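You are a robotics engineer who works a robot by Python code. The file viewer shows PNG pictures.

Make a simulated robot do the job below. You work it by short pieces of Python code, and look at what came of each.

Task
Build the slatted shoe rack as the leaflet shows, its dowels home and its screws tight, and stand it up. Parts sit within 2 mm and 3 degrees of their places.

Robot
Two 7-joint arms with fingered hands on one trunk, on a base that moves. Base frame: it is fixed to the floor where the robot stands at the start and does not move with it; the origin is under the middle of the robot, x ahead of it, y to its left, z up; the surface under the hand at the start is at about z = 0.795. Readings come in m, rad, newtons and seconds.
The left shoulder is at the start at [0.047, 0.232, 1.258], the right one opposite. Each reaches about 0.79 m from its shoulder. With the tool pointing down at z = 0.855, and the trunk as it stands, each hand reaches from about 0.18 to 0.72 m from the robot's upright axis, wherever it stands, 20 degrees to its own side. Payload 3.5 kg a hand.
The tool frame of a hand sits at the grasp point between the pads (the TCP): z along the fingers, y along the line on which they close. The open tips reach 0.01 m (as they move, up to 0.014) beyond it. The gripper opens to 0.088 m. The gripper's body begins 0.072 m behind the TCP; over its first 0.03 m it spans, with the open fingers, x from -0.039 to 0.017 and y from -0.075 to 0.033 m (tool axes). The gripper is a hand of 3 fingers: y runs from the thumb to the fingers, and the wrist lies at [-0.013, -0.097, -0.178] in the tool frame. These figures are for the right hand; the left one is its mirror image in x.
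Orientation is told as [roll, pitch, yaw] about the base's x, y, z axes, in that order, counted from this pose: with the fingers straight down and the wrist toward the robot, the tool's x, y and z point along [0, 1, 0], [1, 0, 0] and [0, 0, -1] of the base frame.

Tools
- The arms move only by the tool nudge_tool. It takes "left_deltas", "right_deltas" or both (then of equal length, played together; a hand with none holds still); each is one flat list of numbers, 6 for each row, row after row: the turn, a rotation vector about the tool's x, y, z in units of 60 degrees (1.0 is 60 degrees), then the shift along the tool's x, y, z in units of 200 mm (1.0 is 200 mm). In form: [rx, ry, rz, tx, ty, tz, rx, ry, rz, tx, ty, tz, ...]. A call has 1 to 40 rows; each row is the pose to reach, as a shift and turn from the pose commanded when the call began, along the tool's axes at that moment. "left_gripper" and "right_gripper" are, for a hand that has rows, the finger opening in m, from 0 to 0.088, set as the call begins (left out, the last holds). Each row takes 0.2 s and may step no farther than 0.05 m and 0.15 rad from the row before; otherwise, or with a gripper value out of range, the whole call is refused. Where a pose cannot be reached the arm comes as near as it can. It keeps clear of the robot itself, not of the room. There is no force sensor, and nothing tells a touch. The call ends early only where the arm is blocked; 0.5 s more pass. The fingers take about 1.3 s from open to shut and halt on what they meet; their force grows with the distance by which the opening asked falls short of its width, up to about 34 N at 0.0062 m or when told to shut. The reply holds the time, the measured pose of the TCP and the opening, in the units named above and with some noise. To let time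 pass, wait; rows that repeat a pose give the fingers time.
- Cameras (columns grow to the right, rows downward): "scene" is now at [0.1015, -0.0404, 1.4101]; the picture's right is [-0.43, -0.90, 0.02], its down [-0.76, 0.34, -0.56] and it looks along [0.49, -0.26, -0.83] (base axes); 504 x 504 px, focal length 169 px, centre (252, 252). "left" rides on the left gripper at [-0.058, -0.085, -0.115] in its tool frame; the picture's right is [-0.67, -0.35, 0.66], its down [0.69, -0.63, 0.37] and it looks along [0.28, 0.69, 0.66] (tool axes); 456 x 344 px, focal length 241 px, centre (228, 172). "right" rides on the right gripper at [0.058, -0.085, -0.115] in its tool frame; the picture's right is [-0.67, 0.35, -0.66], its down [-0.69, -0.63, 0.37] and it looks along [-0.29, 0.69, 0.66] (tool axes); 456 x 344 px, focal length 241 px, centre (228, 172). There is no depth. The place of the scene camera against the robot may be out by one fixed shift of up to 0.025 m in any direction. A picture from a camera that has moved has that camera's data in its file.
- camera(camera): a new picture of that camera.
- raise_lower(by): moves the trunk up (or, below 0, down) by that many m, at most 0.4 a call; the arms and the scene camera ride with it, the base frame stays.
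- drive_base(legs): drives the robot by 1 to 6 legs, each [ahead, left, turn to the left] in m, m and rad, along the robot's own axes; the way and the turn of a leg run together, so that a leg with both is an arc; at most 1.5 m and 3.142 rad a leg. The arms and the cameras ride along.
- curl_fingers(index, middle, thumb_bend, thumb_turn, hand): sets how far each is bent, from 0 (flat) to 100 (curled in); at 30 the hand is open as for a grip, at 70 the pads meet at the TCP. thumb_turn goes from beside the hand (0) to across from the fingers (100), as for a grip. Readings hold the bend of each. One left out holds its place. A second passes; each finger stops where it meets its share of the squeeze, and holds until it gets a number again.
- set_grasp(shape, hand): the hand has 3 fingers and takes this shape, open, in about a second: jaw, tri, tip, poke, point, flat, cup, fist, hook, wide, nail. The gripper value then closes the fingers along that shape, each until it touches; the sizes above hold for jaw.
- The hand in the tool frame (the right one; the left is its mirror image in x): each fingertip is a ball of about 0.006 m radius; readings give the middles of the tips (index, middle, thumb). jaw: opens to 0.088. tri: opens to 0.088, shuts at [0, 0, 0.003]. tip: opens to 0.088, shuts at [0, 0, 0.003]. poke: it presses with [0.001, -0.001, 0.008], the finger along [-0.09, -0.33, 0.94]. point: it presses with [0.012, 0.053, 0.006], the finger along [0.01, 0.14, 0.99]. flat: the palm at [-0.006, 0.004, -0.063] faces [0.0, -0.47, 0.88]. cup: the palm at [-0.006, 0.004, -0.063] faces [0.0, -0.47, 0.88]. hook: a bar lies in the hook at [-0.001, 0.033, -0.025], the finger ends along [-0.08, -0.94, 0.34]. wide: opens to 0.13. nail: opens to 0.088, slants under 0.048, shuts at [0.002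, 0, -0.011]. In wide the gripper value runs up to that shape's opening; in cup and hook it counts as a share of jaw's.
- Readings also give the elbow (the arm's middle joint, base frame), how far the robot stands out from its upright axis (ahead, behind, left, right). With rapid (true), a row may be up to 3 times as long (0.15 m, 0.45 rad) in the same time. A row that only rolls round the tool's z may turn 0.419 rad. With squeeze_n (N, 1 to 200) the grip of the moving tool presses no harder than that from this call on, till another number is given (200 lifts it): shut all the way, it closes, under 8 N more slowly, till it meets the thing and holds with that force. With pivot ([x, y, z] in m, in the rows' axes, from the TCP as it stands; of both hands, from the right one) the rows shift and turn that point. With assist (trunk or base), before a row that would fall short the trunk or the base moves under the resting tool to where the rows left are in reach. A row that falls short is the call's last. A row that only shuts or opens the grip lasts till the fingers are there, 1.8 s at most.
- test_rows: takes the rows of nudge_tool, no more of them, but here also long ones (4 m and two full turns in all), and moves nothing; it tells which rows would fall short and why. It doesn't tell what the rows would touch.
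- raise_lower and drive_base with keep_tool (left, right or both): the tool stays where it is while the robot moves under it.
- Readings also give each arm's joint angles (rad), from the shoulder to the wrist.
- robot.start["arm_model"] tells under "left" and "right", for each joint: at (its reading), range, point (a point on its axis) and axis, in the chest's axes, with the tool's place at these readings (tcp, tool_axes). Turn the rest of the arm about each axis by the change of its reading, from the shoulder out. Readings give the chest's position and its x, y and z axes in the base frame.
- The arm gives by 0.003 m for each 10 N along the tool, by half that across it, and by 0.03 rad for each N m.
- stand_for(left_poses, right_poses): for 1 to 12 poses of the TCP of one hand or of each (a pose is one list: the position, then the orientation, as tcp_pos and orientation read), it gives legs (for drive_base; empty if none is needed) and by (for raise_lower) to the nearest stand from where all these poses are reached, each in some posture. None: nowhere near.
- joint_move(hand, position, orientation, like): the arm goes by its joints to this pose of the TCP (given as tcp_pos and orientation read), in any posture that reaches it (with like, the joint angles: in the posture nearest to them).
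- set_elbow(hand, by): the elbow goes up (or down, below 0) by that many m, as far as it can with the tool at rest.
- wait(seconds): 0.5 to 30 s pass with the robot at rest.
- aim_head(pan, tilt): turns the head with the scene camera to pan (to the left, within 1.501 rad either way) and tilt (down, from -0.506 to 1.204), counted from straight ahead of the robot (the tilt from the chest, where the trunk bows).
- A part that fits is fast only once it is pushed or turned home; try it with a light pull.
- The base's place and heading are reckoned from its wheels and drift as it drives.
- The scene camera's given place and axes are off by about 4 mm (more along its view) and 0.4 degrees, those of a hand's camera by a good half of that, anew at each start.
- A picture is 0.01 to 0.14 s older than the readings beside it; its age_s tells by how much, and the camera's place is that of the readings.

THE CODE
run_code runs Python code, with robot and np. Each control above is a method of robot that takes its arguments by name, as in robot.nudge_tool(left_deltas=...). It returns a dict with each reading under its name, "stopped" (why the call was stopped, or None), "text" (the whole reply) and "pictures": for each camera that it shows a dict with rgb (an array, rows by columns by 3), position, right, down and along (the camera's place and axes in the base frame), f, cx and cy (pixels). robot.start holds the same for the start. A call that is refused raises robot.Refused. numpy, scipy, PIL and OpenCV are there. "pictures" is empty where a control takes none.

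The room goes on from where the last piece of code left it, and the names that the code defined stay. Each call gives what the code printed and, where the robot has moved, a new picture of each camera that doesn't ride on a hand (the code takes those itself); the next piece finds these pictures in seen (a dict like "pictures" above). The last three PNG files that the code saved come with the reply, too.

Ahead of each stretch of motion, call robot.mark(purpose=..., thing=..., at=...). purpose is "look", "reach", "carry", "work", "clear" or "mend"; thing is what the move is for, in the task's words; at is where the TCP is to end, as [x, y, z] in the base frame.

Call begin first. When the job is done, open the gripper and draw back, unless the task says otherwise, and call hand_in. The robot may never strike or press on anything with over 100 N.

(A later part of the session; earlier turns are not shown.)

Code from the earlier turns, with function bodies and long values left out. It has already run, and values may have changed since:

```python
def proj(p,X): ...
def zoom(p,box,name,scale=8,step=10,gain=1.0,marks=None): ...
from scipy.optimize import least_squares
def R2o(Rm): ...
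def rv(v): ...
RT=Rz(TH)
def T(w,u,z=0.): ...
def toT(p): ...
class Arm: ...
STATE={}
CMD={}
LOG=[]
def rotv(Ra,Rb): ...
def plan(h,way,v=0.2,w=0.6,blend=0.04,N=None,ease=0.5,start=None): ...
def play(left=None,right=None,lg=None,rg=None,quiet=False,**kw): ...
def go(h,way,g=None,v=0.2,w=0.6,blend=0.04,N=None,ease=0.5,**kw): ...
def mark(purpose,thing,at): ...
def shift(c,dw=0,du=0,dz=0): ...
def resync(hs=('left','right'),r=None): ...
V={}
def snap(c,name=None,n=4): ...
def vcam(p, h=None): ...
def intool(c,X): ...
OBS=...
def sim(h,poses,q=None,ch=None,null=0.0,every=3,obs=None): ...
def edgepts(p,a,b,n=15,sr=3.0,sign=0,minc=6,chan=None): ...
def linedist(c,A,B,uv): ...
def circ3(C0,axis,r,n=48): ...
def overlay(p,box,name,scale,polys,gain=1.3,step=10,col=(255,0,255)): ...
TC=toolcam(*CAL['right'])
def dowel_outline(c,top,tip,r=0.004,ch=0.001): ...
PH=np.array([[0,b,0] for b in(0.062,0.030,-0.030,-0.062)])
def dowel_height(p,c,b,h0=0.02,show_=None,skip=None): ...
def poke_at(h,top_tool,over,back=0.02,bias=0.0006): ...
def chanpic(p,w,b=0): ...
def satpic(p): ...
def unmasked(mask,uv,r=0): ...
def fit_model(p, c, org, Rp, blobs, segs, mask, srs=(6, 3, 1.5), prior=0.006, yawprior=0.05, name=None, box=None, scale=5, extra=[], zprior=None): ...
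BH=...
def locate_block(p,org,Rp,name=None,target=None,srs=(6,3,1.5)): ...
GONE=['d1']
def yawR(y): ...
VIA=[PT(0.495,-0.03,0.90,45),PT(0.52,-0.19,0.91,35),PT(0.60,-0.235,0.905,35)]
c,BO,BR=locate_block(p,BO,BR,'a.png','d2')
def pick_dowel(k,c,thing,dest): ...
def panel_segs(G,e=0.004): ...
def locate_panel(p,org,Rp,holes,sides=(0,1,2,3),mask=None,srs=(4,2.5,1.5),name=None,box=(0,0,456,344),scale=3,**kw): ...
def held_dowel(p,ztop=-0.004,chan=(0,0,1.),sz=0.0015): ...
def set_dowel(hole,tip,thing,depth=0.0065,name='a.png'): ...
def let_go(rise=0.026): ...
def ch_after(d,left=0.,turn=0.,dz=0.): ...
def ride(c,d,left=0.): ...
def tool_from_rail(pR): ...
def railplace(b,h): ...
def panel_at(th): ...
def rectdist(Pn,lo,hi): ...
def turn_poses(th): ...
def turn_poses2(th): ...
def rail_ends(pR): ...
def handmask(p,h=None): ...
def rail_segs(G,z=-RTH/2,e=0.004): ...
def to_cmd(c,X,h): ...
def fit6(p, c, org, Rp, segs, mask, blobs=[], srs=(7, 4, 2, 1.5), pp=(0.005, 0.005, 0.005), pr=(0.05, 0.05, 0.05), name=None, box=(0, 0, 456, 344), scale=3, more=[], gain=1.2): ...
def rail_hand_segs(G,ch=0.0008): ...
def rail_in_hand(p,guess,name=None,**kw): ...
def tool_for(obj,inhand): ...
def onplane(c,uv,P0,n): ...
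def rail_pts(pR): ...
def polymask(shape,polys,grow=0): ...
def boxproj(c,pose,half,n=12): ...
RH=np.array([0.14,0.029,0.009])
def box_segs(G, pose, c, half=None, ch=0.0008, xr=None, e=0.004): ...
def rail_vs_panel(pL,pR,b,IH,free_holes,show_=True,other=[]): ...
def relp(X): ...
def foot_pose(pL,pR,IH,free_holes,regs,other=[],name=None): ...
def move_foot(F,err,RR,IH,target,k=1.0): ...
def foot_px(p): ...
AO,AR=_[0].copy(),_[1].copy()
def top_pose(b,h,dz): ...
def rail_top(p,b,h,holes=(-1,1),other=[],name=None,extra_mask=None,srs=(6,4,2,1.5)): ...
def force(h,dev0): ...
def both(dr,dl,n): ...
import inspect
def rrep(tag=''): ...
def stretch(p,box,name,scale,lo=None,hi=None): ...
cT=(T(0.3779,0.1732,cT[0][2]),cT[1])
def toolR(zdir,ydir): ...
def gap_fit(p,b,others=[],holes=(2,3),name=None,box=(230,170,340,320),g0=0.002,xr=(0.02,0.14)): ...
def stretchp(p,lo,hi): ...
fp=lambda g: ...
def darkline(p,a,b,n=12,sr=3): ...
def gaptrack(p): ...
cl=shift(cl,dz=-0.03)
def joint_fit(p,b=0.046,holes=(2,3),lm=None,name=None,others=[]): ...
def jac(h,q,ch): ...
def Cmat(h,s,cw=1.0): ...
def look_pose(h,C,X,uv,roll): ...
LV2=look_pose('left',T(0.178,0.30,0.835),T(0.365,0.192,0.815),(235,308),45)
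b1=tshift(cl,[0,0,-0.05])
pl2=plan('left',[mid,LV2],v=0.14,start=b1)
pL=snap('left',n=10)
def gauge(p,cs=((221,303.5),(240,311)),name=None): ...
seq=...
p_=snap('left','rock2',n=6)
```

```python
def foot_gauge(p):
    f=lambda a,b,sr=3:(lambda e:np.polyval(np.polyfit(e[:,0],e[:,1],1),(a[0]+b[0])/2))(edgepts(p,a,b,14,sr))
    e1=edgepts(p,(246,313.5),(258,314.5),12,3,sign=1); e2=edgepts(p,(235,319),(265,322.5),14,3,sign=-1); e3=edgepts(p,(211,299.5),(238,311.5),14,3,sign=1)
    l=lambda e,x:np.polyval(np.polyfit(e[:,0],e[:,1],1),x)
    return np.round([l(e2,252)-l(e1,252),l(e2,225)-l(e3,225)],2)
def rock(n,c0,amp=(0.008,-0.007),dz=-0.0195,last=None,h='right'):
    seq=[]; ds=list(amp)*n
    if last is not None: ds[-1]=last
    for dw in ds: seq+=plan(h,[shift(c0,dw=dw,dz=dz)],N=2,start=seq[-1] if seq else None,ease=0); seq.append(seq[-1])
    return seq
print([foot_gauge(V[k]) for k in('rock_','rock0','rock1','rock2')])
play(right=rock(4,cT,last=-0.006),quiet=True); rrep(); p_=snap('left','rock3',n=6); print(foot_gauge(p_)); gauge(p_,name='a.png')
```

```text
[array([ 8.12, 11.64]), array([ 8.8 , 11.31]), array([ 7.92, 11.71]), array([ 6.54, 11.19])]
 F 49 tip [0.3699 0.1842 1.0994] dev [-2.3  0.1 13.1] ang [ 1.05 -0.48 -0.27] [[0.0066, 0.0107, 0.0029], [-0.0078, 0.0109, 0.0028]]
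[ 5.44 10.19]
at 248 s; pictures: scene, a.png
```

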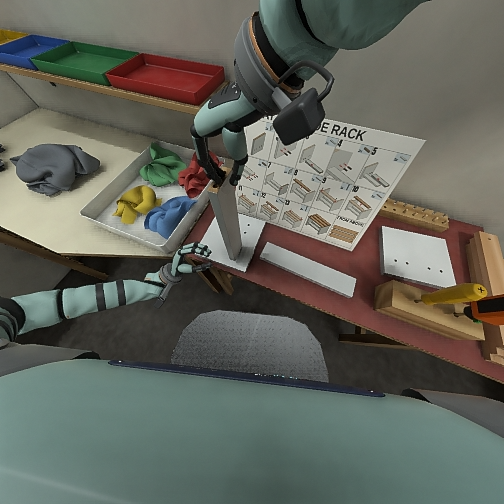

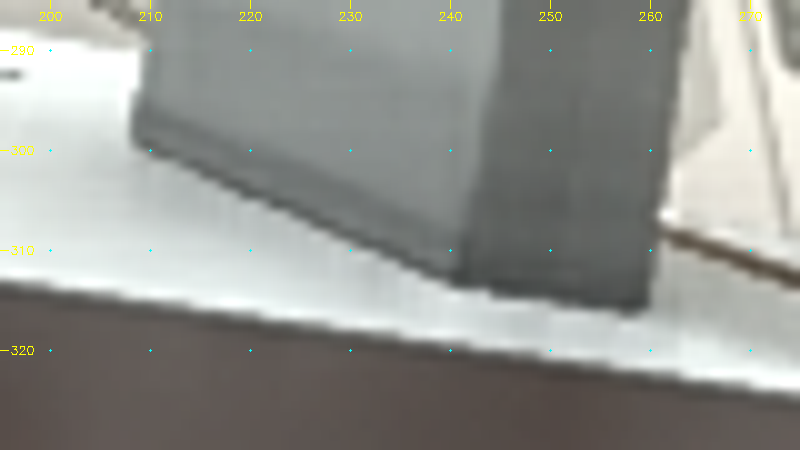

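```python
play(right=rock(2,cT,dz=-0.022,last=-0.006),quiet=True); rrep(); p_=snap('left','rock4',n=6); print(foot_gauge(p_)); gauge(p_,name='a.png')
```

```text
F 56 tip [0.3717 0.1821 1.0991] dev [-0.5 -1.9 15.3] ang [ 1.28 -0.7  -0.39] [[0.0066, 0.0107, 0.0029], [-0.0078, 0.0109, 0.0028]]
[5.27 9.79]
at 250 s; pictures: scene, a.png
```

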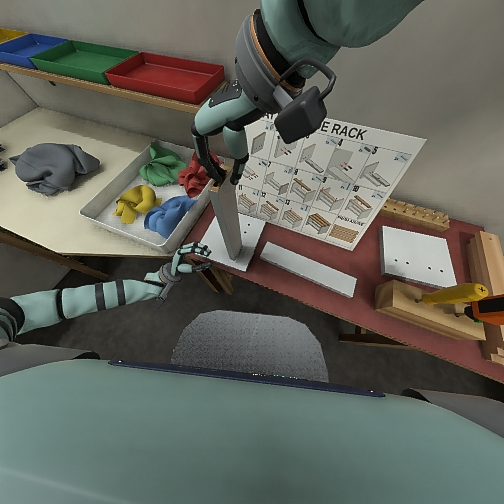

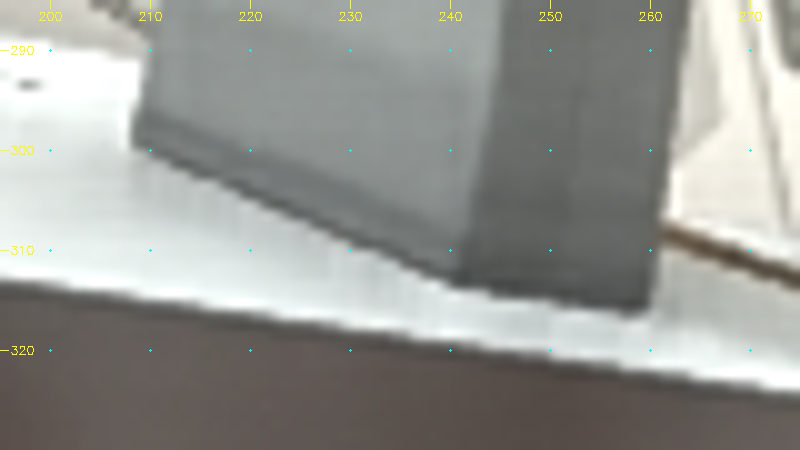

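```python
def seat_check(p):
    c=vcam(p); near=edgepts(p,(90,299.5),(310,327),60,4,sign=-1); far=edgepts(p,(100,274.5),(205,292.5),40,3,sign=1)
    def f(x):
        o=AO+[0,0,x[0]]; R_=rv(RT@np.array([x[1],x[2],0]))@AR; W=lambda a,b,z=0:o+R_@np.array([a,b,z])
        return np.r_[linedist(c,W(0.12,0.095,-0.0003),W(-0.048,0.095,-0.0003),near),linedist(c,W(0.12,-0.095),W(-0.048,-0.095),far)]
    s=least_squares(f,[0,0,0],loss='soft_l1',f_scale=0.3,x_scale=[1e-3,1e-2,1e-2]); x=s.x; o=AO+[0,0,x[0]]; R_=rv(RT@np.array([x[1],x[2],0]))@AR; W=lambda a,b,z=0:o+R_@np.array([a,b,z])
    e1=edgepts(p,(246,313.5),(258,314.5),12,3,sign=1); e3=edgepts(p,(211,299.5),(238,311.5),14,3,sign=1)
    gs=[least_squares(lambda g:linedist(c,W(*A,g[0]),W(*B,g[0]),e),[0.],x_scale=1e-3).x[0]*1e3 for A,B,e in(((0.009,0.0745),(-0.009,0.0745),e1),((0.0085,0.017),(0.0085,0.075),e3))]
    print(len(near),len(far),'dz %.1f tilt'%(x[0]*1e3),np.degrees(x[1:]).round(2),'rms %.2f'%np.std(s.fun),'gap',np.round(gs,2))
for k in('rock_','rock0','rock1','rock2','rock3','rock4'): seat_check(V[k])
```

```text
60 40 dz -0.3 tilt [-0.16  0.3 ] rms 0.12 gap [2.09 2.03]
60 40 dz 0.3 tilt [-0.22  0.22] rms 0.11 gap [2.5  1.96]
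60 39 dz 0.6 tilt [-0.18 -0.02] rms 0.12 gap [1.84 1.64]
60 17 dz 1.0 tilt [-0.15 -0.41] rms 0.12 gap [0.79 1.09]
60 6 dz 0.1 tilt [-0.09 -0.66] rms 0.11 gap [0.02 0.41]
60 22 dz -0.4 tilt [-0.11 -0.37] rms 0.11 gap [0.02 0.35]
at 250 s; pictures: none, as the robot has not moved
```

```python
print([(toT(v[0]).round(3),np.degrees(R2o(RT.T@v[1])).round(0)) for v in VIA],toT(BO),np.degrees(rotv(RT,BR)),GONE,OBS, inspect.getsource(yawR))
hov=lambda k,y=35:(BO+BR@BH[k]+[0,0,0.034],yawR(y))
up=shift(cT,dz=0.012)
pl=plan('right',[up,(T(0.39,0.10,1.125),yawR(85)),(T(0.45,-0.10,1.06),yawR(65))]+VIA[1:]+[hov('d3')],v=0.25,blend=[0.008,0.05,0.08,0.06,0.05,0.05]); print(len(pl)); sim('right',pl,every=2)
```

```text
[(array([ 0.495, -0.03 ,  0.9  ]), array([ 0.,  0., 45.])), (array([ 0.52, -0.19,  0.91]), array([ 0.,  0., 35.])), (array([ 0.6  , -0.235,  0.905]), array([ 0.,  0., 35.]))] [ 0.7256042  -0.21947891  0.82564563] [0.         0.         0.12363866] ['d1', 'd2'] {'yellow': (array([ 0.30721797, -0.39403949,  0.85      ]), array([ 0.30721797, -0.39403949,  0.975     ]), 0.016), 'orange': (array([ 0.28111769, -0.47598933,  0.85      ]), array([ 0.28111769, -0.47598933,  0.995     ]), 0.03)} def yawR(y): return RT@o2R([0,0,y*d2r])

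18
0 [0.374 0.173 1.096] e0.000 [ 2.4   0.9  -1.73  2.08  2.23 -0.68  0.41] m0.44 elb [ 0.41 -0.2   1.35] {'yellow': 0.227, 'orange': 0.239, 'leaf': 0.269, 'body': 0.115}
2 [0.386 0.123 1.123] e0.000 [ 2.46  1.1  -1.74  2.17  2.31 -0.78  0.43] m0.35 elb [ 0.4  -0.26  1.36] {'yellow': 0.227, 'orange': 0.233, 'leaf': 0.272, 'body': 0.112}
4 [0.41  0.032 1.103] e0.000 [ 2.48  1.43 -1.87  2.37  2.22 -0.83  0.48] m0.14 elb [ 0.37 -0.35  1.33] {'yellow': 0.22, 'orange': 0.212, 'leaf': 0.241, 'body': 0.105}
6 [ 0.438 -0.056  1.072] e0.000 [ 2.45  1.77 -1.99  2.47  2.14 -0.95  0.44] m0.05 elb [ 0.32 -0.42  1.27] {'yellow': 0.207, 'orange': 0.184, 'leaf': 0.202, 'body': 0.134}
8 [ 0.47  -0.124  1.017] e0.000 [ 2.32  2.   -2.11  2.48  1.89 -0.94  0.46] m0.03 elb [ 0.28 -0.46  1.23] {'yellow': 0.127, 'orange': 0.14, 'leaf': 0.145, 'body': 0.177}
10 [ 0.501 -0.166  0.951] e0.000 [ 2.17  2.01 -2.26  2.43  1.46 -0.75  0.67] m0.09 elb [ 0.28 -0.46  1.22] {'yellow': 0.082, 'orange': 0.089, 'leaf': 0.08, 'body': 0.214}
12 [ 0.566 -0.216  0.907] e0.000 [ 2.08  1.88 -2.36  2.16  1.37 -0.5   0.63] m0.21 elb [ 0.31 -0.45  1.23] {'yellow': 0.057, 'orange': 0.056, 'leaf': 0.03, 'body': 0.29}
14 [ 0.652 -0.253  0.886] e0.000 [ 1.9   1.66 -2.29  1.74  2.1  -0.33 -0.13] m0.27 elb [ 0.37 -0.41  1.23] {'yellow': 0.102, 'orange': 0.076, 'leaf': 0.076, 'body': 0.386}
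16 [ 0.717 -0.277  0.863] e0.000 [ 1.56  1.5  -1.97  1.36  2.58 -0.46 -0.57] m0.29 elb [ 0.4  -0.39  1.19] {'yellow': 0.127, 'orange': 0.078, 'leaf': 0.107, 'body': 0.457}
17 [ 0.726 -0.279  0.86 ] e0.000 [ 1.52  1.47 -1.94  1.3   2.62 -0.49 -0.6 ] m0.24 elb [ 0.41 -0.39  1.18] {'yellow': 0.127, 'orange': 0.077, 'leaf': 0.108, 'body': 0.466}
at 250 s; pictures: none, as the robot has not moved
```

```python
up=shift(cT,dz=0.012)
pl=plan('right',[shift(cT,dz=-0.008),up,(T(0.43,0.09,1.125),yawR(85)),(T(0.505,-0.08,1.03),yawR(60)),(T(0.545,-0.195,0.935),yawR(38)),(T(0.61,-0.24,0.905),yawR(35)),hov('d3')],v=0.24,blend=[0.004,0.008,0.05,0.08,0.06,0.05,0.05]); print(len(pl)); sim('right',pl,every=3)
mark('reach','dowel 3',hov('d3')[0])
play(right=pl[:4],quiet=True) if False else None
play(right=pl,rg=0.016)
p=snap('right'); c,BO,BR=locate_block(p,BO,BR,'a.png','d3'); print(intool(c,BO+BR@BH['d3']),STATE['right_fingertips'])
pL=snap('left','rock5',n=6); seat_check(pL); gauge(pL,name='b.png')
```

```text
17
0 [0.376 0.173 1.095] e0.000 [ 2.4   0.91 -1.73  2.07  2.23 -0.69  0.41] m0.44 elb [ 0.42 -0.2   1.35] {'yellow': 0.227, 'orange': 0.238, 'leaf': 0.267, 'body': 0.117}
3 [0.43  0.087 1.118] e0.000 [ 2.39  1.23 -1.76  2.15  2.33 -0.84  0.34] m0.36 elb [ 0.4  -0.29  1.34] {'yellow': 0.219, 'orange': 0.219, 'leaf': 0.232, 'body': 0.139}
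6 [ 0.484 -0.032  1.056] e0.000 [ 2.32  1.61 -1.97  2.32  2.04 -0.83  0.43] m0.19 elb [ 0.36 -0.39  1.29] {'yellow': 0.205, 'orange': 0.185, 'leaf': 0.154, 'body': 0.169}
9 [ 0.528 -0.145  0.976] e0.000 [ 2.16  1.89 -2.15  2.32  1.67 -0.75  0.53] m0.19 elb [ 0.31 -0.45  1.24] {'yellow': 0.119, 'orange': 0.116, 'leaf': 0.071, 'body': 0.231}
12 [ 0.609 -0.236  0.906] e0.000 [ 1.98  1.8  -2.28  1.96  1.7  -0.43  0.28] m0.29 elb [ 0.33 -0.44  1.23] {'yellow': 0.074, 'orange': 0.067, 'leaf': 0.047, 'body': 0.338}
15 [ 0.717 -0.277  0.863] e0.000 [ 1.55  1.5  -1.95  1.36  2.56 -0.47 -0.55] m0.30 elb [ 0.4  -0.39  1.19] {'yellow': 0.127, 'orange': 0.078, 'leaf': 0.107, 'body': 0.457}
16 [ 0.726 -0.279  0.86 ] e0.000 [ 1.51  1.47 -1.92  1.3   2.6  -0.49 -0.59] m0.26 elb [ 0.41 -0.39  1.18] {'yellow': 0.126, 'orange': 0.076, 'leaf': 0.108, 'body': 0.466}
right t=254.9 T [ 0.7263 -0.2838  0.8609] rpy [-0.2  0.2 35.1] dev mm [ 0.6 -4.3  1.3] deg [-0.29  0.01  0.11] grip 0.0148 elb [ 0.4  -0.4   1.18] q [ 1.48  1.51 -1.85  1.34  2.49 -0.51 -0.5 ] 
 fit [ 0.7266 -0.2196  0.8247] yaw 0.16 sd mm [0.42 0.19 0.59] blobs [[0.1, 0.0], [0.3, 0.5]] edges [(24, 0.1), (23, 0.1), (12, -0.2), (24, -0.1)]
[0.00336638 0.00291265 0.0361839 ] [[0.0068, 0.0136, 0.0043], [-0.0079, 0.0137, 0.0051], [0.0004, -0.0154, 0.003]]
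60 40 dz -0.9 tilt [-0.19  0.2 ] rms 0.12 gap [0.06 0.31]
at 255 s; pictures: scene, a.png, b.png
```

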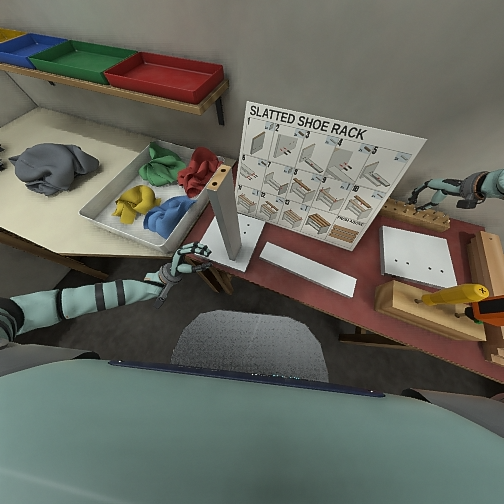

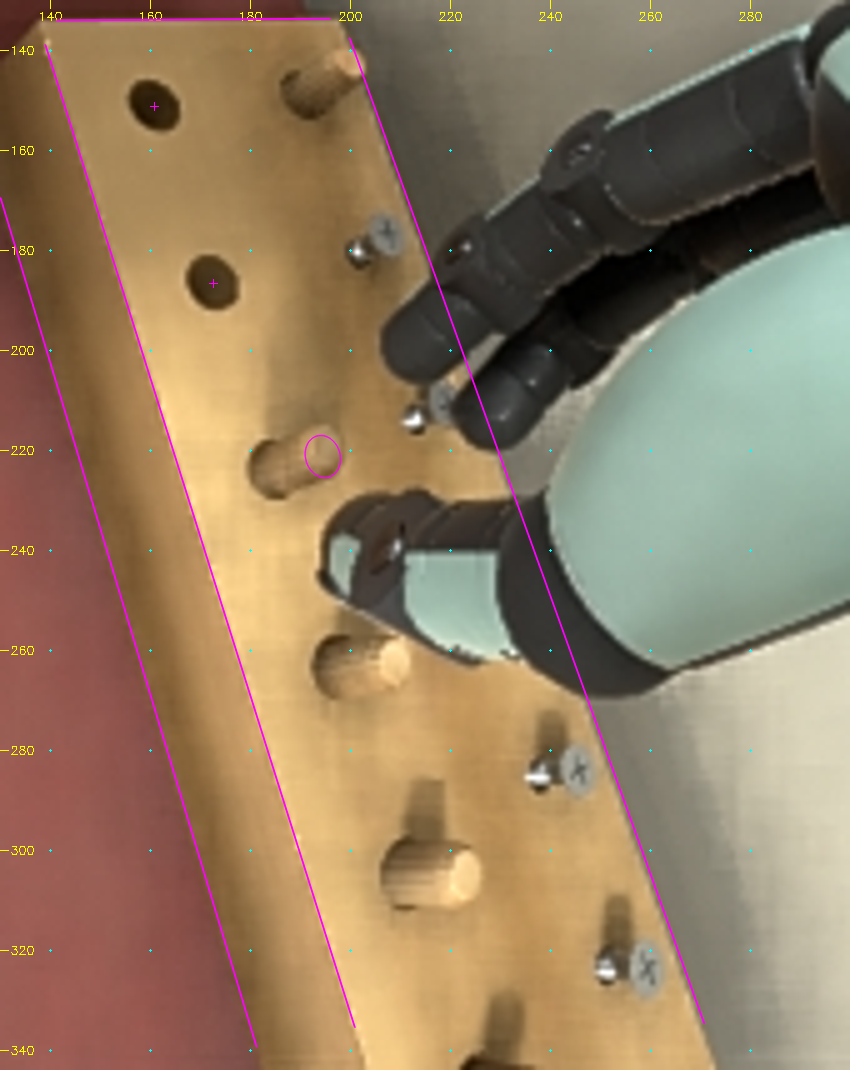

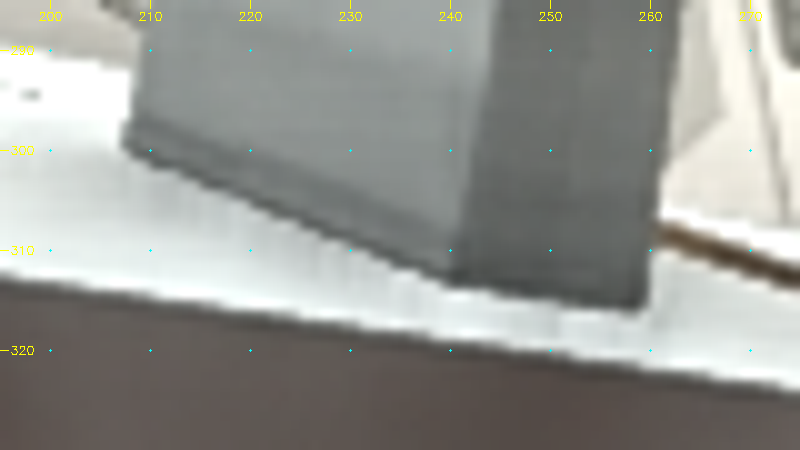

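```python
r=robot.camera(camera='right'); print({k:v for k,v in r.items() if k not in('pictures','text')}); 
for s in LOG[-4:]: print(s['clock'],toT(s['right_tcp_pos']).round(4),s['chest position'],s['chest axes'][0],s['robot x, y, heading'])
print(toT(CMD['right'][0]))
```

```text
{'stopped': None, 'taken': ''}
242.6 [0.3705 0.1734 1.1032] [0.069, 0.0013, 1.1307] [0.9872, -0.0002, -0.1592] [0.0478, 0.0024, -0.003]
247.7 [0.3696 0.1733 1.102 ] [0.0678, 0.002, 1.1315] [0.9875, -0.0003, -0.1576] [0.0478, 0.0023, -0.003]
250.5 [0.3714 0.1713 1.1017] [0.0688, 0.0021, 1.1322] [0.9872, -0.0002, -0.1593] [0.0477, 0.0024, -0.003]
254.9 [ 0.7263 -0.2838  0.8609] [0.0713, 0.0004, 1.1315] [0.9869, 0.0, -0.1611] [0.0477, 0.0024, -0.003]
[ 0.72573367 -0.27947877  0.85964563]
at 255 s; pictures: none, as the robot has not moved
```

```python
resync(('right',))
dest=AO+AR@PH[3]+[0,0,0.041]
p=pick_dowel('d3',c,'dowel 3',dest)
top,tip,E=held_dowel(p)
overlay(p,(160,190,250,270),'a.png',8,[dowel_outline(TC,top,tip)],gain=1.5)
```

```text
right t=256.6 T [ 0.7255 -0.2791  0.8348] rpy [-0.2  0.2 35.1] dev mm [-1.4  0.6  0.9] deg [0. 0. 0.] grip 0.0148 elb [ 0.41 -0.39  1.17] q [ 1.4   1.46 -1.81  1.31  2.5  -0.46 -0.55] 
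right t=257.6 T [ 0.7257 -0.2791  0.8348] rpy [-0.2  0.2 35.1] dev mm [-1.2  0.6  0.9] deg [0. 0. 0.] grip 0.0 elb [ 0.41 -0.39  1.17] q [ 1.4   1.46 -1.81  1.31  2.5  -0.46 -0.55] 
[[0.008, 0.0028, 0.0044], [-0.0069, 0.0063, 0.0041], [0.0, -0.0076, 0.0029]]
right t=259.5 T [ 0.725  -0.2794  0.8706] rpy [-0.2  0.2 35.1] dev mm [-1.9  0.3  1.7] deg [0. 0. 0.] grip 0.0 elb [ 0.4  -0.4   1.18] q [ 1.5   1.52 -1.84  1.36  2.44 -0.52 -0.44] 
[[0.008, 0.0028, 0.0044], [-0.0069, 0.0063, 0.0041], [0.0, -0.0076, 0.0029]]
 dowel top [ 0.0002 -0.0007 -0.0046] tip [-0.0009  0.0003  0.0254] n 20 rms 0.15
at 260 s; pictures: scene, a.png
```

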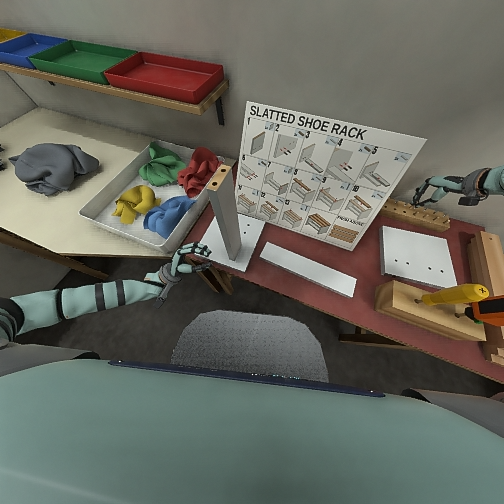

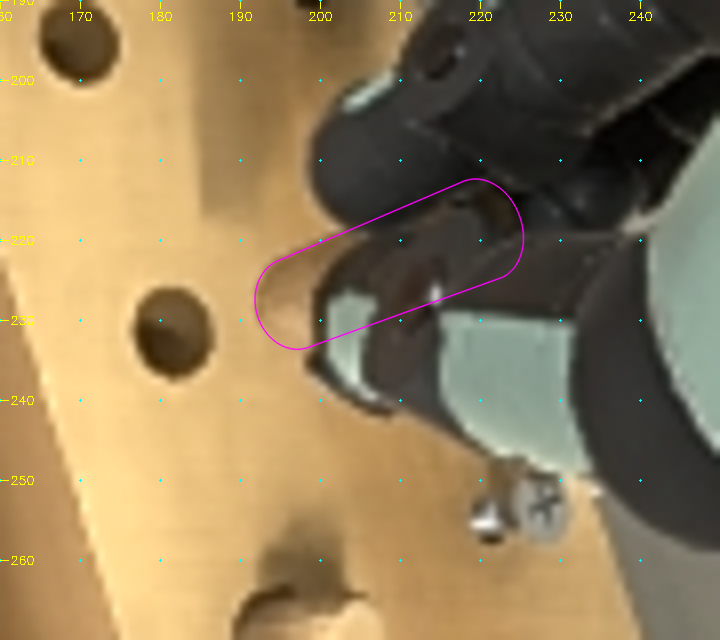

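```python
OBS['rail1']=(AO+AR@[0,0.046,0],AO+AR@[0,0.046,0.28],0.03)
hA=lambda i,y=80:(AO+AR@PH[i]+[0,0,0.041],yawR(y))
toA=[(T(0.61,-0.24,0.905),yawR(35)),(T(0.52,-0.185,0.912),yawR(38)),(T(0.485,-0.03,0.90),yawR(52)),(T(0.465,0.13,0.88),yawR(76))]
pl=plan('right',toA+[hA(2)],v=0.24,blend=0.05); sim('right',pl,every=2)
mark('carry','dowel 3',hA(2)[0])
play(right=pl)
def dowel_over(i,holes,others,name='a.png'):
    global AO,AR
    p=snap('right'); c=vcam(p); m=handmask(p)|polymask(p['rgb'].shape,[boxproj(c,r_,RH) for r_ in others],6)
    top,tip,E=held_dowel(p); m=m|polymask(m.shape,[dowel_outline(TC,top,tip)],1)
    c,o,R_=locate_panel(p,AO,AR,holes,mask=m,srs=(6,4,2.5,1.5),name=name); hole=intool(c,o+R_@PH[i]); print('hole',hole.round(4))
    overlay(p,(150,190,250,290),'b.png',8,[dowel_outline(TC,top,tip),proj(c,circ3(o+R_@PH[i],[0,0,1],0.004))],gain=1.4)
    return p,c,o,R_,hole,tip
p,c,o,R_,hole,tip=dowel_over(2,[2,3],[railplace(0.046,0)])
pL=snap('left',n=6); zoom(pL,(150,230,270,320),'c.png',8,10,1.4)
```

```text
0 [ 0.719 -0.277  0.871] e0.000 [ 1.5   1.53 -1.84  1.38  2.43 -0.52 -0.44] m0.43 elb [ 0.4  -0.4   1.18] {'yellow': 0.13, 'orange': 0.078, 'rail1': 0.33, 'leaf': 0.107, 'body': 0.455}
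2 [ 0.655 -0.255  0.891] e0.000 [ 1.74  1.7  -2.07  1.75  2.01 -0.41 -0.04] m0.50 elb [ 0.36 -0.42  1.22] {'yellow': 0.106, 'orange': 0.075, 'rail1': 0.33, 'leaf': 0.078, 'body': 0.386}
4 [ 0.573 -0.217  0.908] e0.000 [ 1.9   1.89 -2.16  2.14  1.45 -0.51  0.54] m0.37 elb [ 0.31 -0.45  1.22] {'yellow': 0.059, 'orange': 0.057, 'rail1': 0.33, 'leaf': 0.029, 'body': 0.296}
6 [ 0.513 -0.15   0.909] e0.000 [ 1.91  1.84 -2.15  2.4   1.09 -0.62  1.01] m0.11 elb [ 0.33 -0.44  1.23] {'yellow': 0.064, 'orange': 0.073, 'rail1': 0.301, 'leaf': 0.049, 'body': 0.218}
8 [ 0.492 -0.06   0.902] e0.000 [ 1.88  1.51 -2.07  2.43  0.9  -0.71  1.37] m0.08 elb [ 0.4  -0.38  1.23] {'yellow': 0.097, 'orange': 0.111, 'rail1': 0.211, 'leaf': 0.066, 'body': 0.182}
10 [0.478 0.03  0.893] e0.000 [ 1.88  1.18 -1.98  2.32  0.91 -0.71  1.43] m0.19 elb [ 0.46 -0.3   1.23] {'yellow': 0.137, 'orange': 0.147, 'rail1': 0.123, 'leaf': 0.077, 'body': 0.175}
12 [0.466 0.119 0.88 ] e0.000 [ 1.92  0.87 -1.96  2.1   0.98 -0.56  1.27] m0.41 elb [ 0.48 -0.21  1.22] {'yellow': 0.164, 'orange': 0.178, 'rail1': 0.052, 'leaf': 0.081, 'body': 0.194}
14 [0.457 0.184 0.857] e0.000 [ 1.91  0.64 -1.96  1.89  1.04 -0.48  1.19] m0.60 elb [ 0.49 -0.14  1.21] {'yellow': 0.173, 'orange': 0.199, 'rail1': 0.021, 'leaf': 0.078, 'body': 0.212}
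15 [0.455 0.192 0.853] e0.000 [ 1.91  0.61 -1.96  1.87  1.04 -0.47  1.18] m0.60 elb [ 0.49 -0.13  1.21] {'yellow': 0.174, 'orange': 0.201, 'rail1': 0.019, 'leaf': 0.077, 'body': 0.214}
right t=263.7 T [0.4537 0.1923 0.854 ] rpy [-0.1 -0.1 79.7] dev mm [-1.7  0.4  0.9] deg [ 0.04 -0.12 -0.32] grip 0.0 elb [ 0.49 -0.15  1.19] q [ 1.82  0.62 -1.87  1.87  1.09 -0.56  1.12] 
 dowel top [-0.0004 -0.0004 -0.0047] tip [-0.0009 -0.0002  0.0253] n 33 rms 0.20
 fit [0.4243 0.1881 0.8149] yaw 91.78 sd mm [0.06 0.07 0.14] blobs [] edges [(24, -0.0), (24, -0.0), (24, -0.0), (24, 0.0)]
hole [-0.0011 -0.0032  0.0391]
at 264 s; pictures: scene, a.png, b.png, c.png
```

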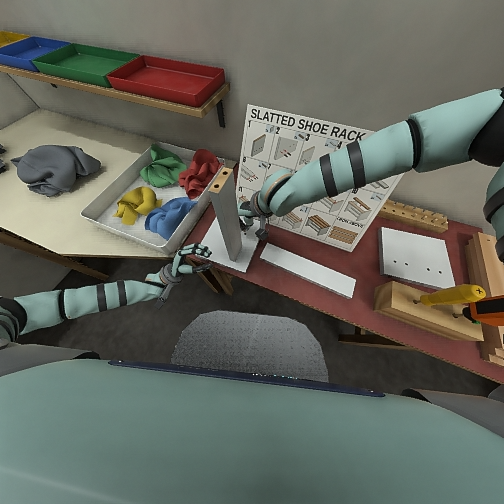

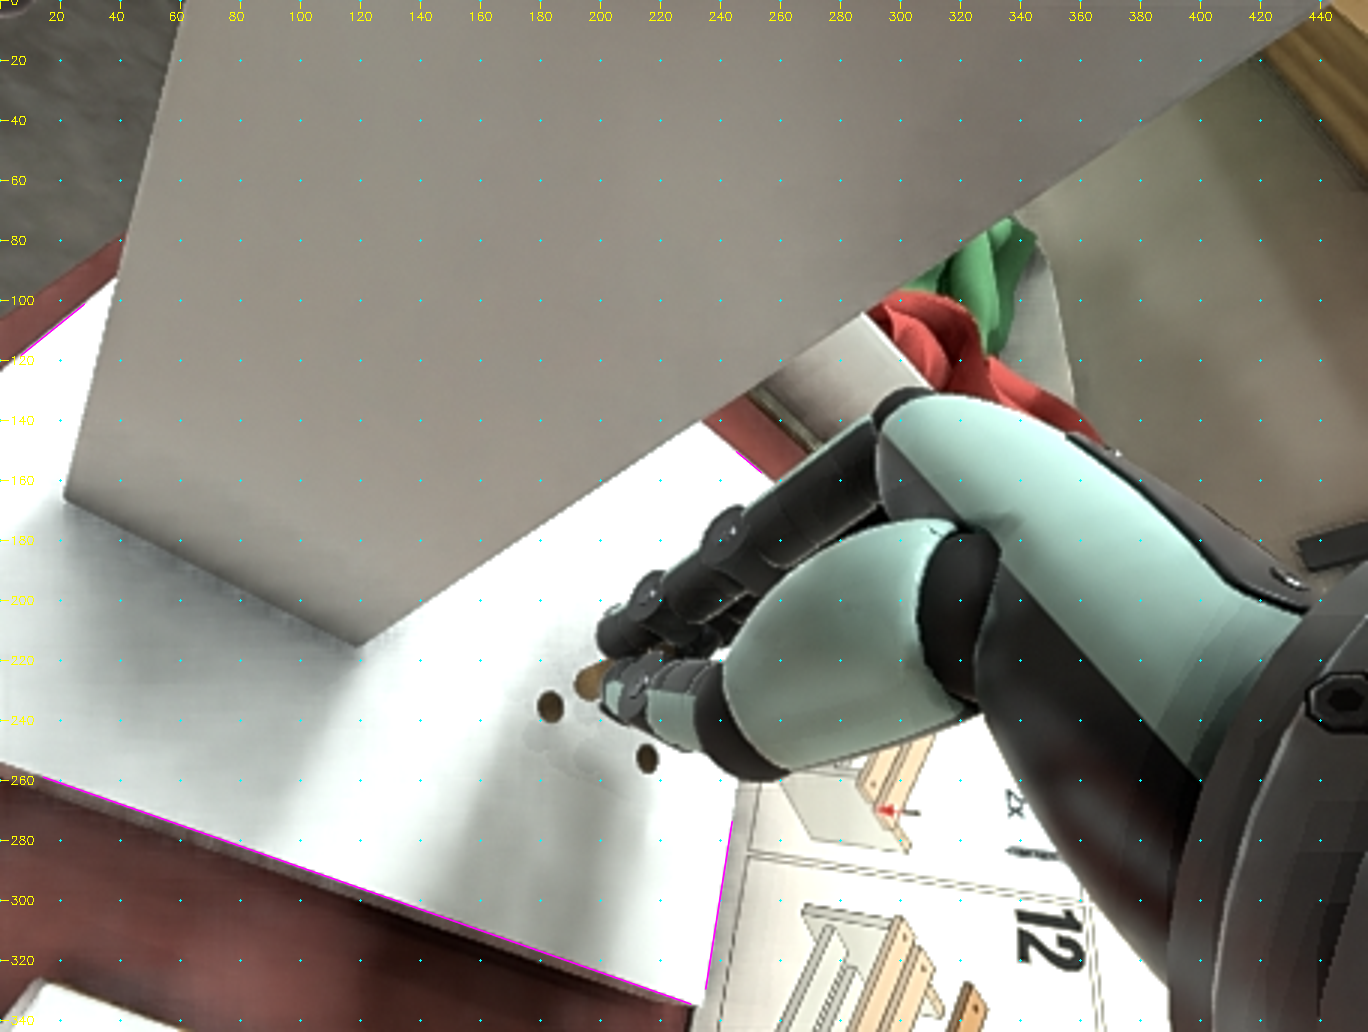

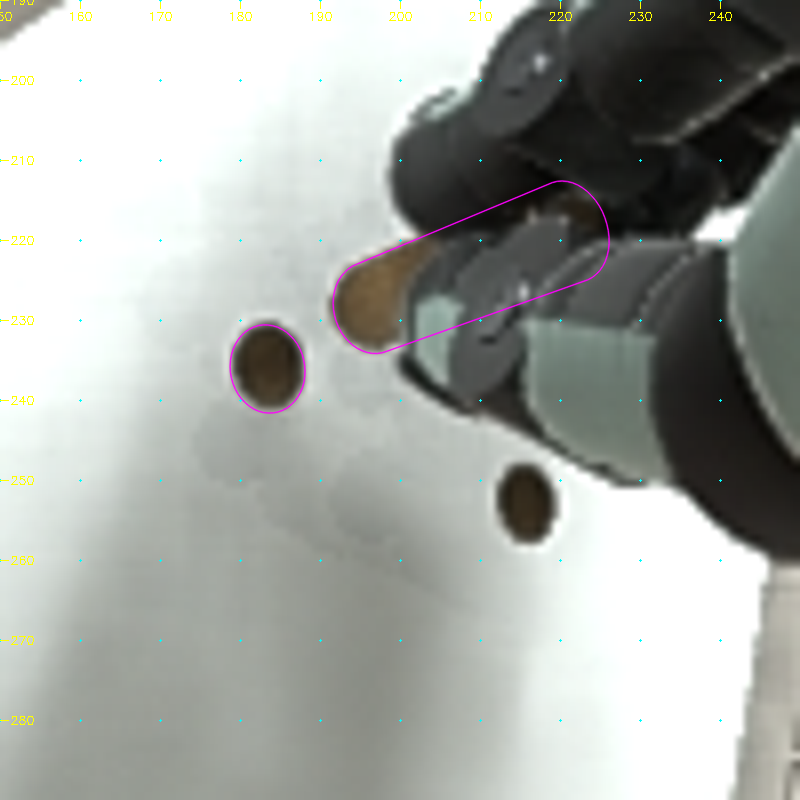

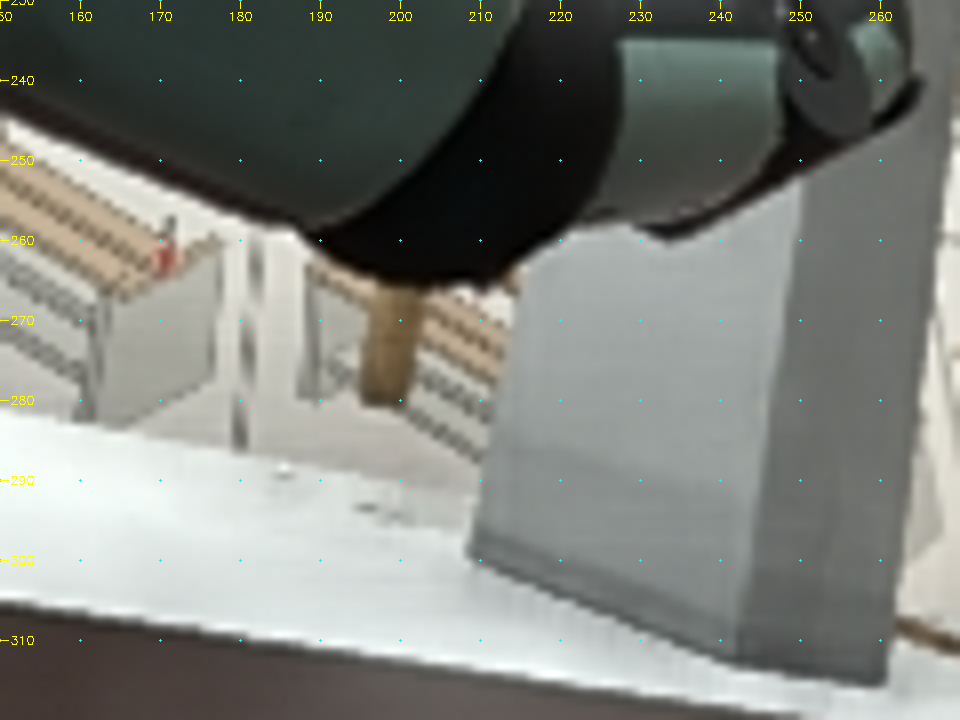

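```python
AO,AR=o,R_
p=set_dowel(hole,tip,'dowel 3')
pL=snap('left',n=6); zoom(pL,(150,230,270,320),'c.png',8,10,1.4); print(STATE['right_fingertips'])
```

```text
right t=265.7 T [0.4532 0.1895 0.8345] rpy [-0.1 -0.1 79.8] dev mm [-1.9  0.5  1.8] deg [ 0.09 -0.13 -0.2 ] grip 0.0 elb [ 0.49 -0.15  1.17] q [ 1.76  0.62 -1.87  1.85  1.03 -0.57  1.13] 
[[0.0064, 0.0019, 0.0026], [-0.0073, 0.0051, 0.0023], [-0.0002, -0.0077, 0.0021]]
at 266 s; pictures: scene, a.png, c.png
```

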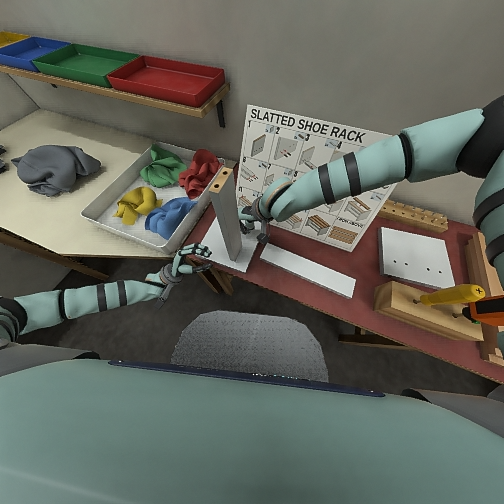

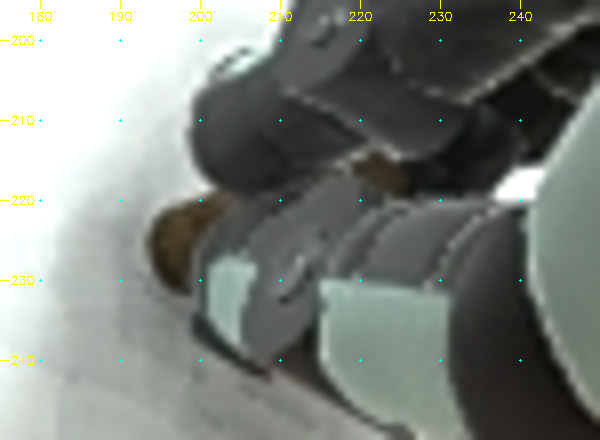

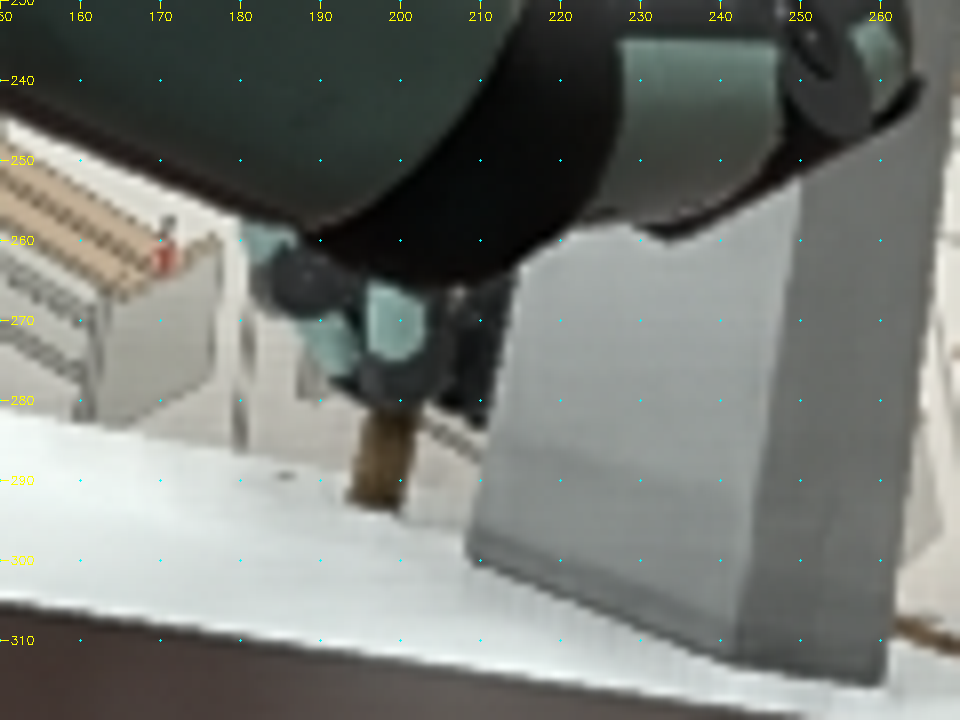

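```python
def dowel_measure(X,h0,name='a.png'):
    p=snap('right'); c=vcam(p); m=handmask(p); b,h,s=dowel_height(p,c,X,h0,name,lambda a:not unmasked(m,a,0.5)[0]); print('base off',(toT(b-X)*1e3).round(1),'h %.1f rms %.2f'%(h*1e3,s)); return p,c,b,h
let_go(0.024)
p,c,b,h=dowel_measure(AO+AR@PH[2],0.026); print(intool(c,b+[0,0,h]),STATE['right_fingertips'])
pL=snap('left',n=6); zoom(pL,(150,230,270,320),'c.png',8,10,1.4)
```

```text
right t=268.7 T [0.4585 0.1774 0.8563] rpy [-0.1 -0.1 79.7] dev mm [-1.6  0.4 -0.4] deg [ 0.04 -0.12 -0.32] grip 0.0143 elb [ 0.49 -0.16  1.19] q [ 1.82  0.68 -1.88  1.9   1.09 -0.55  1.09] 
base off [-0.6 -0.2  0. ] h 25.0 rms 0.63
[0.00674379 0.01035814 0.01638886] [[0.0067, 0.0141, 0.0035], [-0.0067, 0.0127, 0.0032], [-0.0006, -0.0133, 0.0016]]
at 269 s; pictures: scene, a.png, c.png
```

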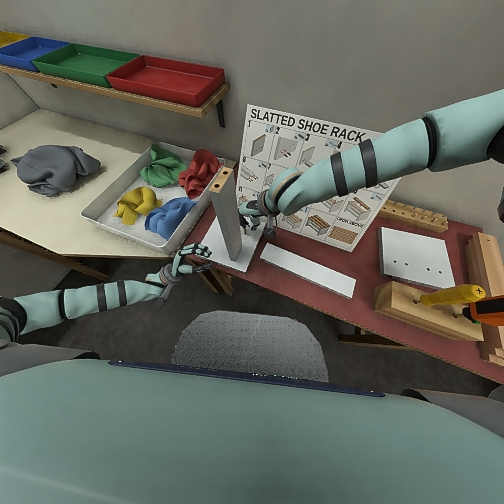

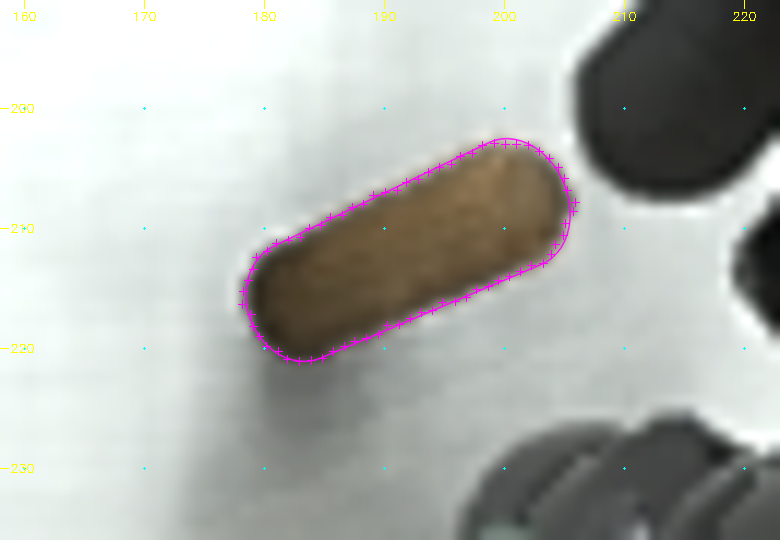

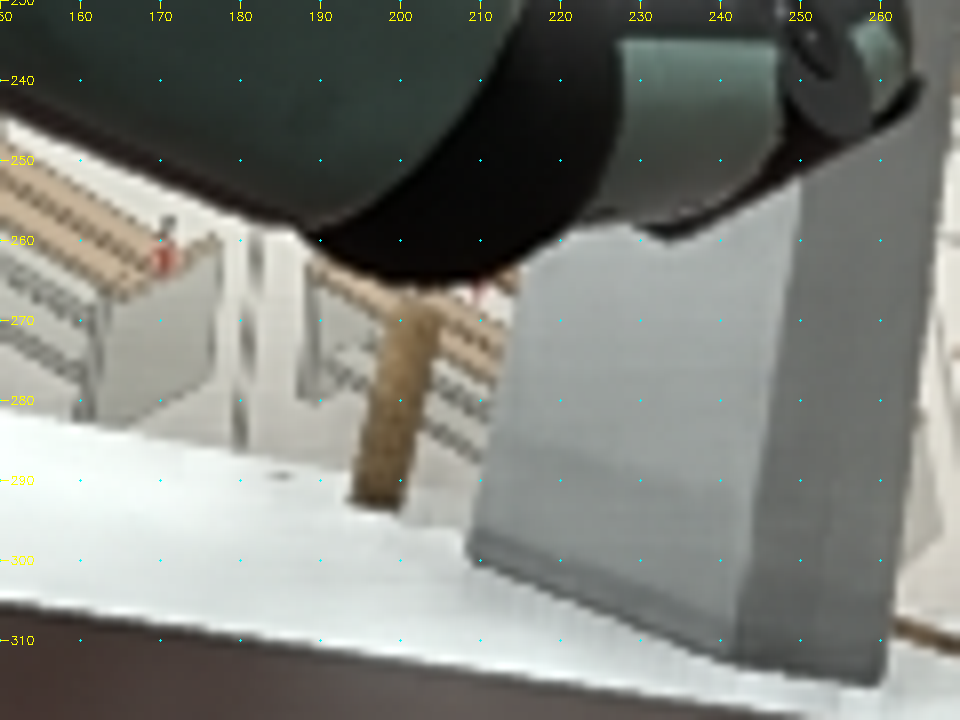

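```python
mark('work','dowel 3',b+[0,0,0.026])
poke_at('right',intool(c,b+[0,0,h]),0.024,back=0.012)
p,c,b,h=dowel_measure(AO+AR@PH[2],0.018)
pL=snap('left',n=6); zoom(pL,(150,230,270,320),'c.png',8,10,1.4)
```

```text
right t=270.7 T [0.4576 0.1783 0.8386] rpy [-0.1 -1.3 79.6] dev mm [-2.   4.4 13. ] deg [ 1.29 -0.29 -0.43] grip 0.0128 elb [ 0.49 -0.16  1.18] q [ 1.78  0.67 -1.88  1.89  0.99 -0.53  1.13] 
force ~45 N [0.0059, 0.0096, 0.0019]
right t=272.1 T [0.4582 0.174  0.8629] rpy [-0.1 -0.1 79.7] dev mm [-1.4  0.1  1.3] deg [ 0.05 -0.07 -0.32] grip 0.0135 elb [ 0.49 -0.16  1.2 ] q [ 1.86  0.7  -1.9   1.93  1.09 -0.54  1.11] 
base off [0.3 1.2 0. ] h 17.1 rms 0.54
at 272 s; pictures: scene, a.png, c.png
```

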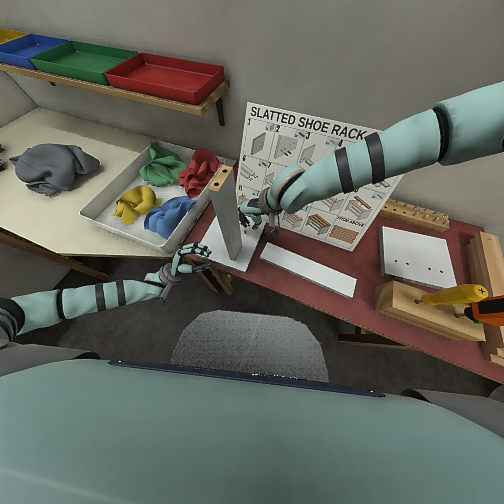

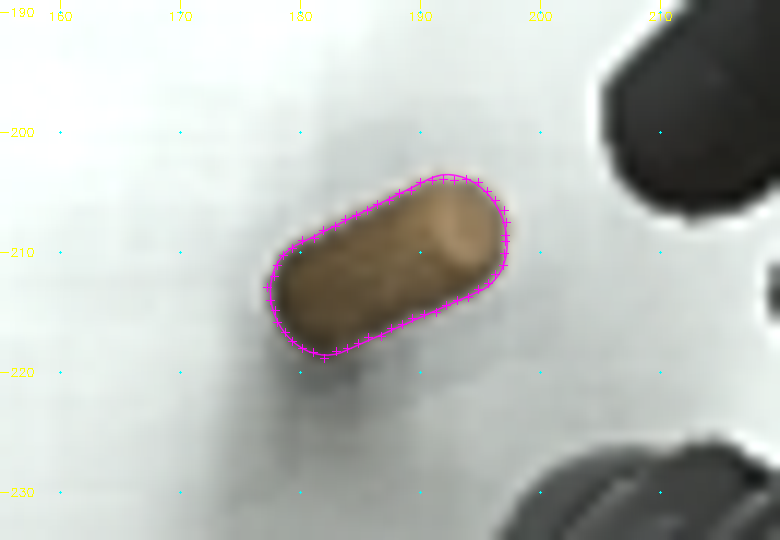

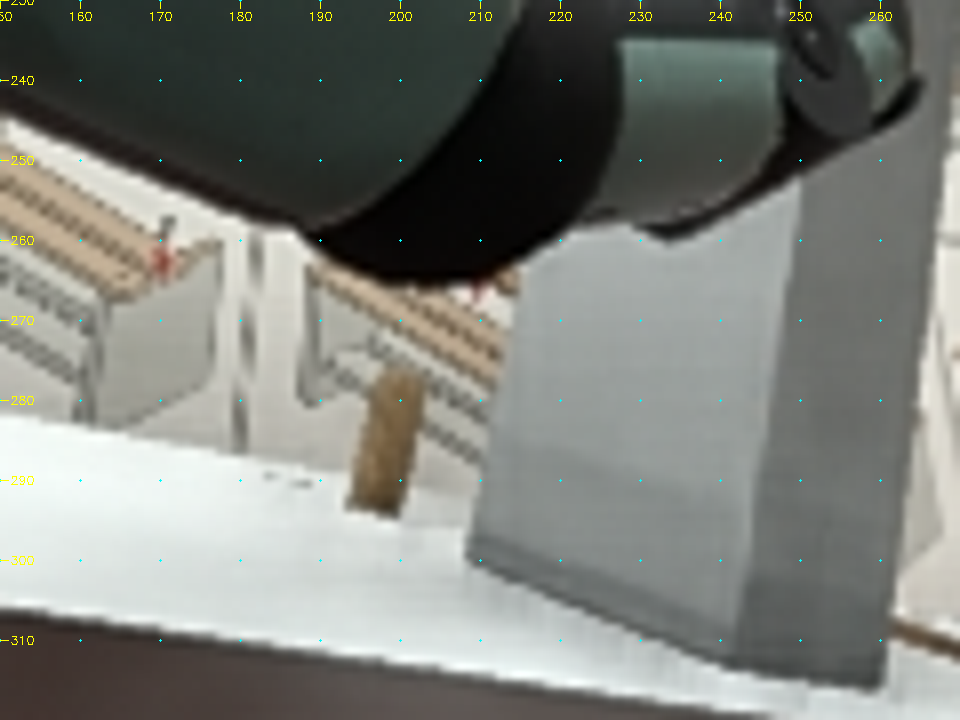

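```python
pl=plan('right',toA[::-1]+[hov('d4')],v=0.26,blend=0.05); 
mark('reach','dowel 4',hov('d4')[0])
play(right=pl,rg=0.017)
p=snap('right'); c,BO,BR=locate_block(p,BO,BR,'a.png','d4'); print(intool(c,BO+BR@BH['d4']),STATE['right_fingertips'])
```

```text
Traceback (most recent call last):
  File "code128", line 3, in <module>
    play(right=pl,rg=0.017)
    ~~~~^^^^^^^^^^^^^^^^^^^
Refused: row 7 steps farther than a row can; nothing moved
at 272 s; pictures: scene
```

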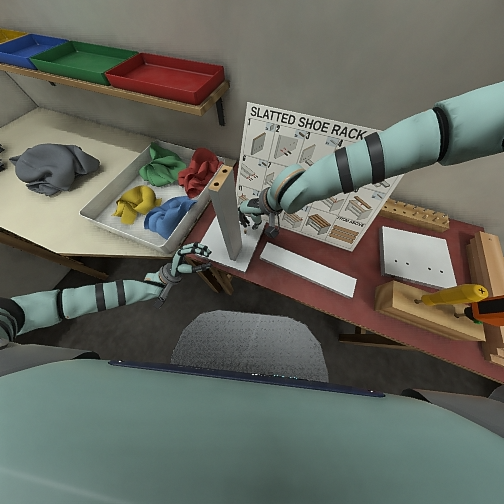

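```python
pl=plan('right',toA[::-1]+[hov('d4')],v=0.24,blend=0.05); 
play(right=pl,rg=0.017)
p=snap('right'); c,BO,BR=locate_block(p,BO,BR,'a.png','d4'); print(intool(c,BO+BR@BH['d4']),STATE['right_fingertips'])
```

```text
right t=276.4 T [ 0.7237 -0.3085  0.8588] rpy [-0.1 -0.1 34.9] dev mm [-3.2  1.1  0.1] deg [-0.03 -0.16 -0.12] grip 0.0165 elb [ 0.4  -0.41  1.17] q [ 1.42  1.53 -1.8   1.29  2.6  -0.55 -0.62] 
 fit [ 0.7254 -0.2184  0.8231] yaw 0.24 sd mm [0.38 0.18 0.47] blobs [[-0.0, -0.1], [0.0, 0.0], [0.2, 0.3]] edges [(24, 0.1), (22, 0.2), (12, -0.8), (24, -0.0)]
[-0.00105889  0.00165736  0.03568817] [[0.0084, 0.0142, 0.0043], [-0.0072, 0.0148, 0.0029], [0.0, -0.015, 0.0023]]
at 276 s; pictures: scene, a.png
```

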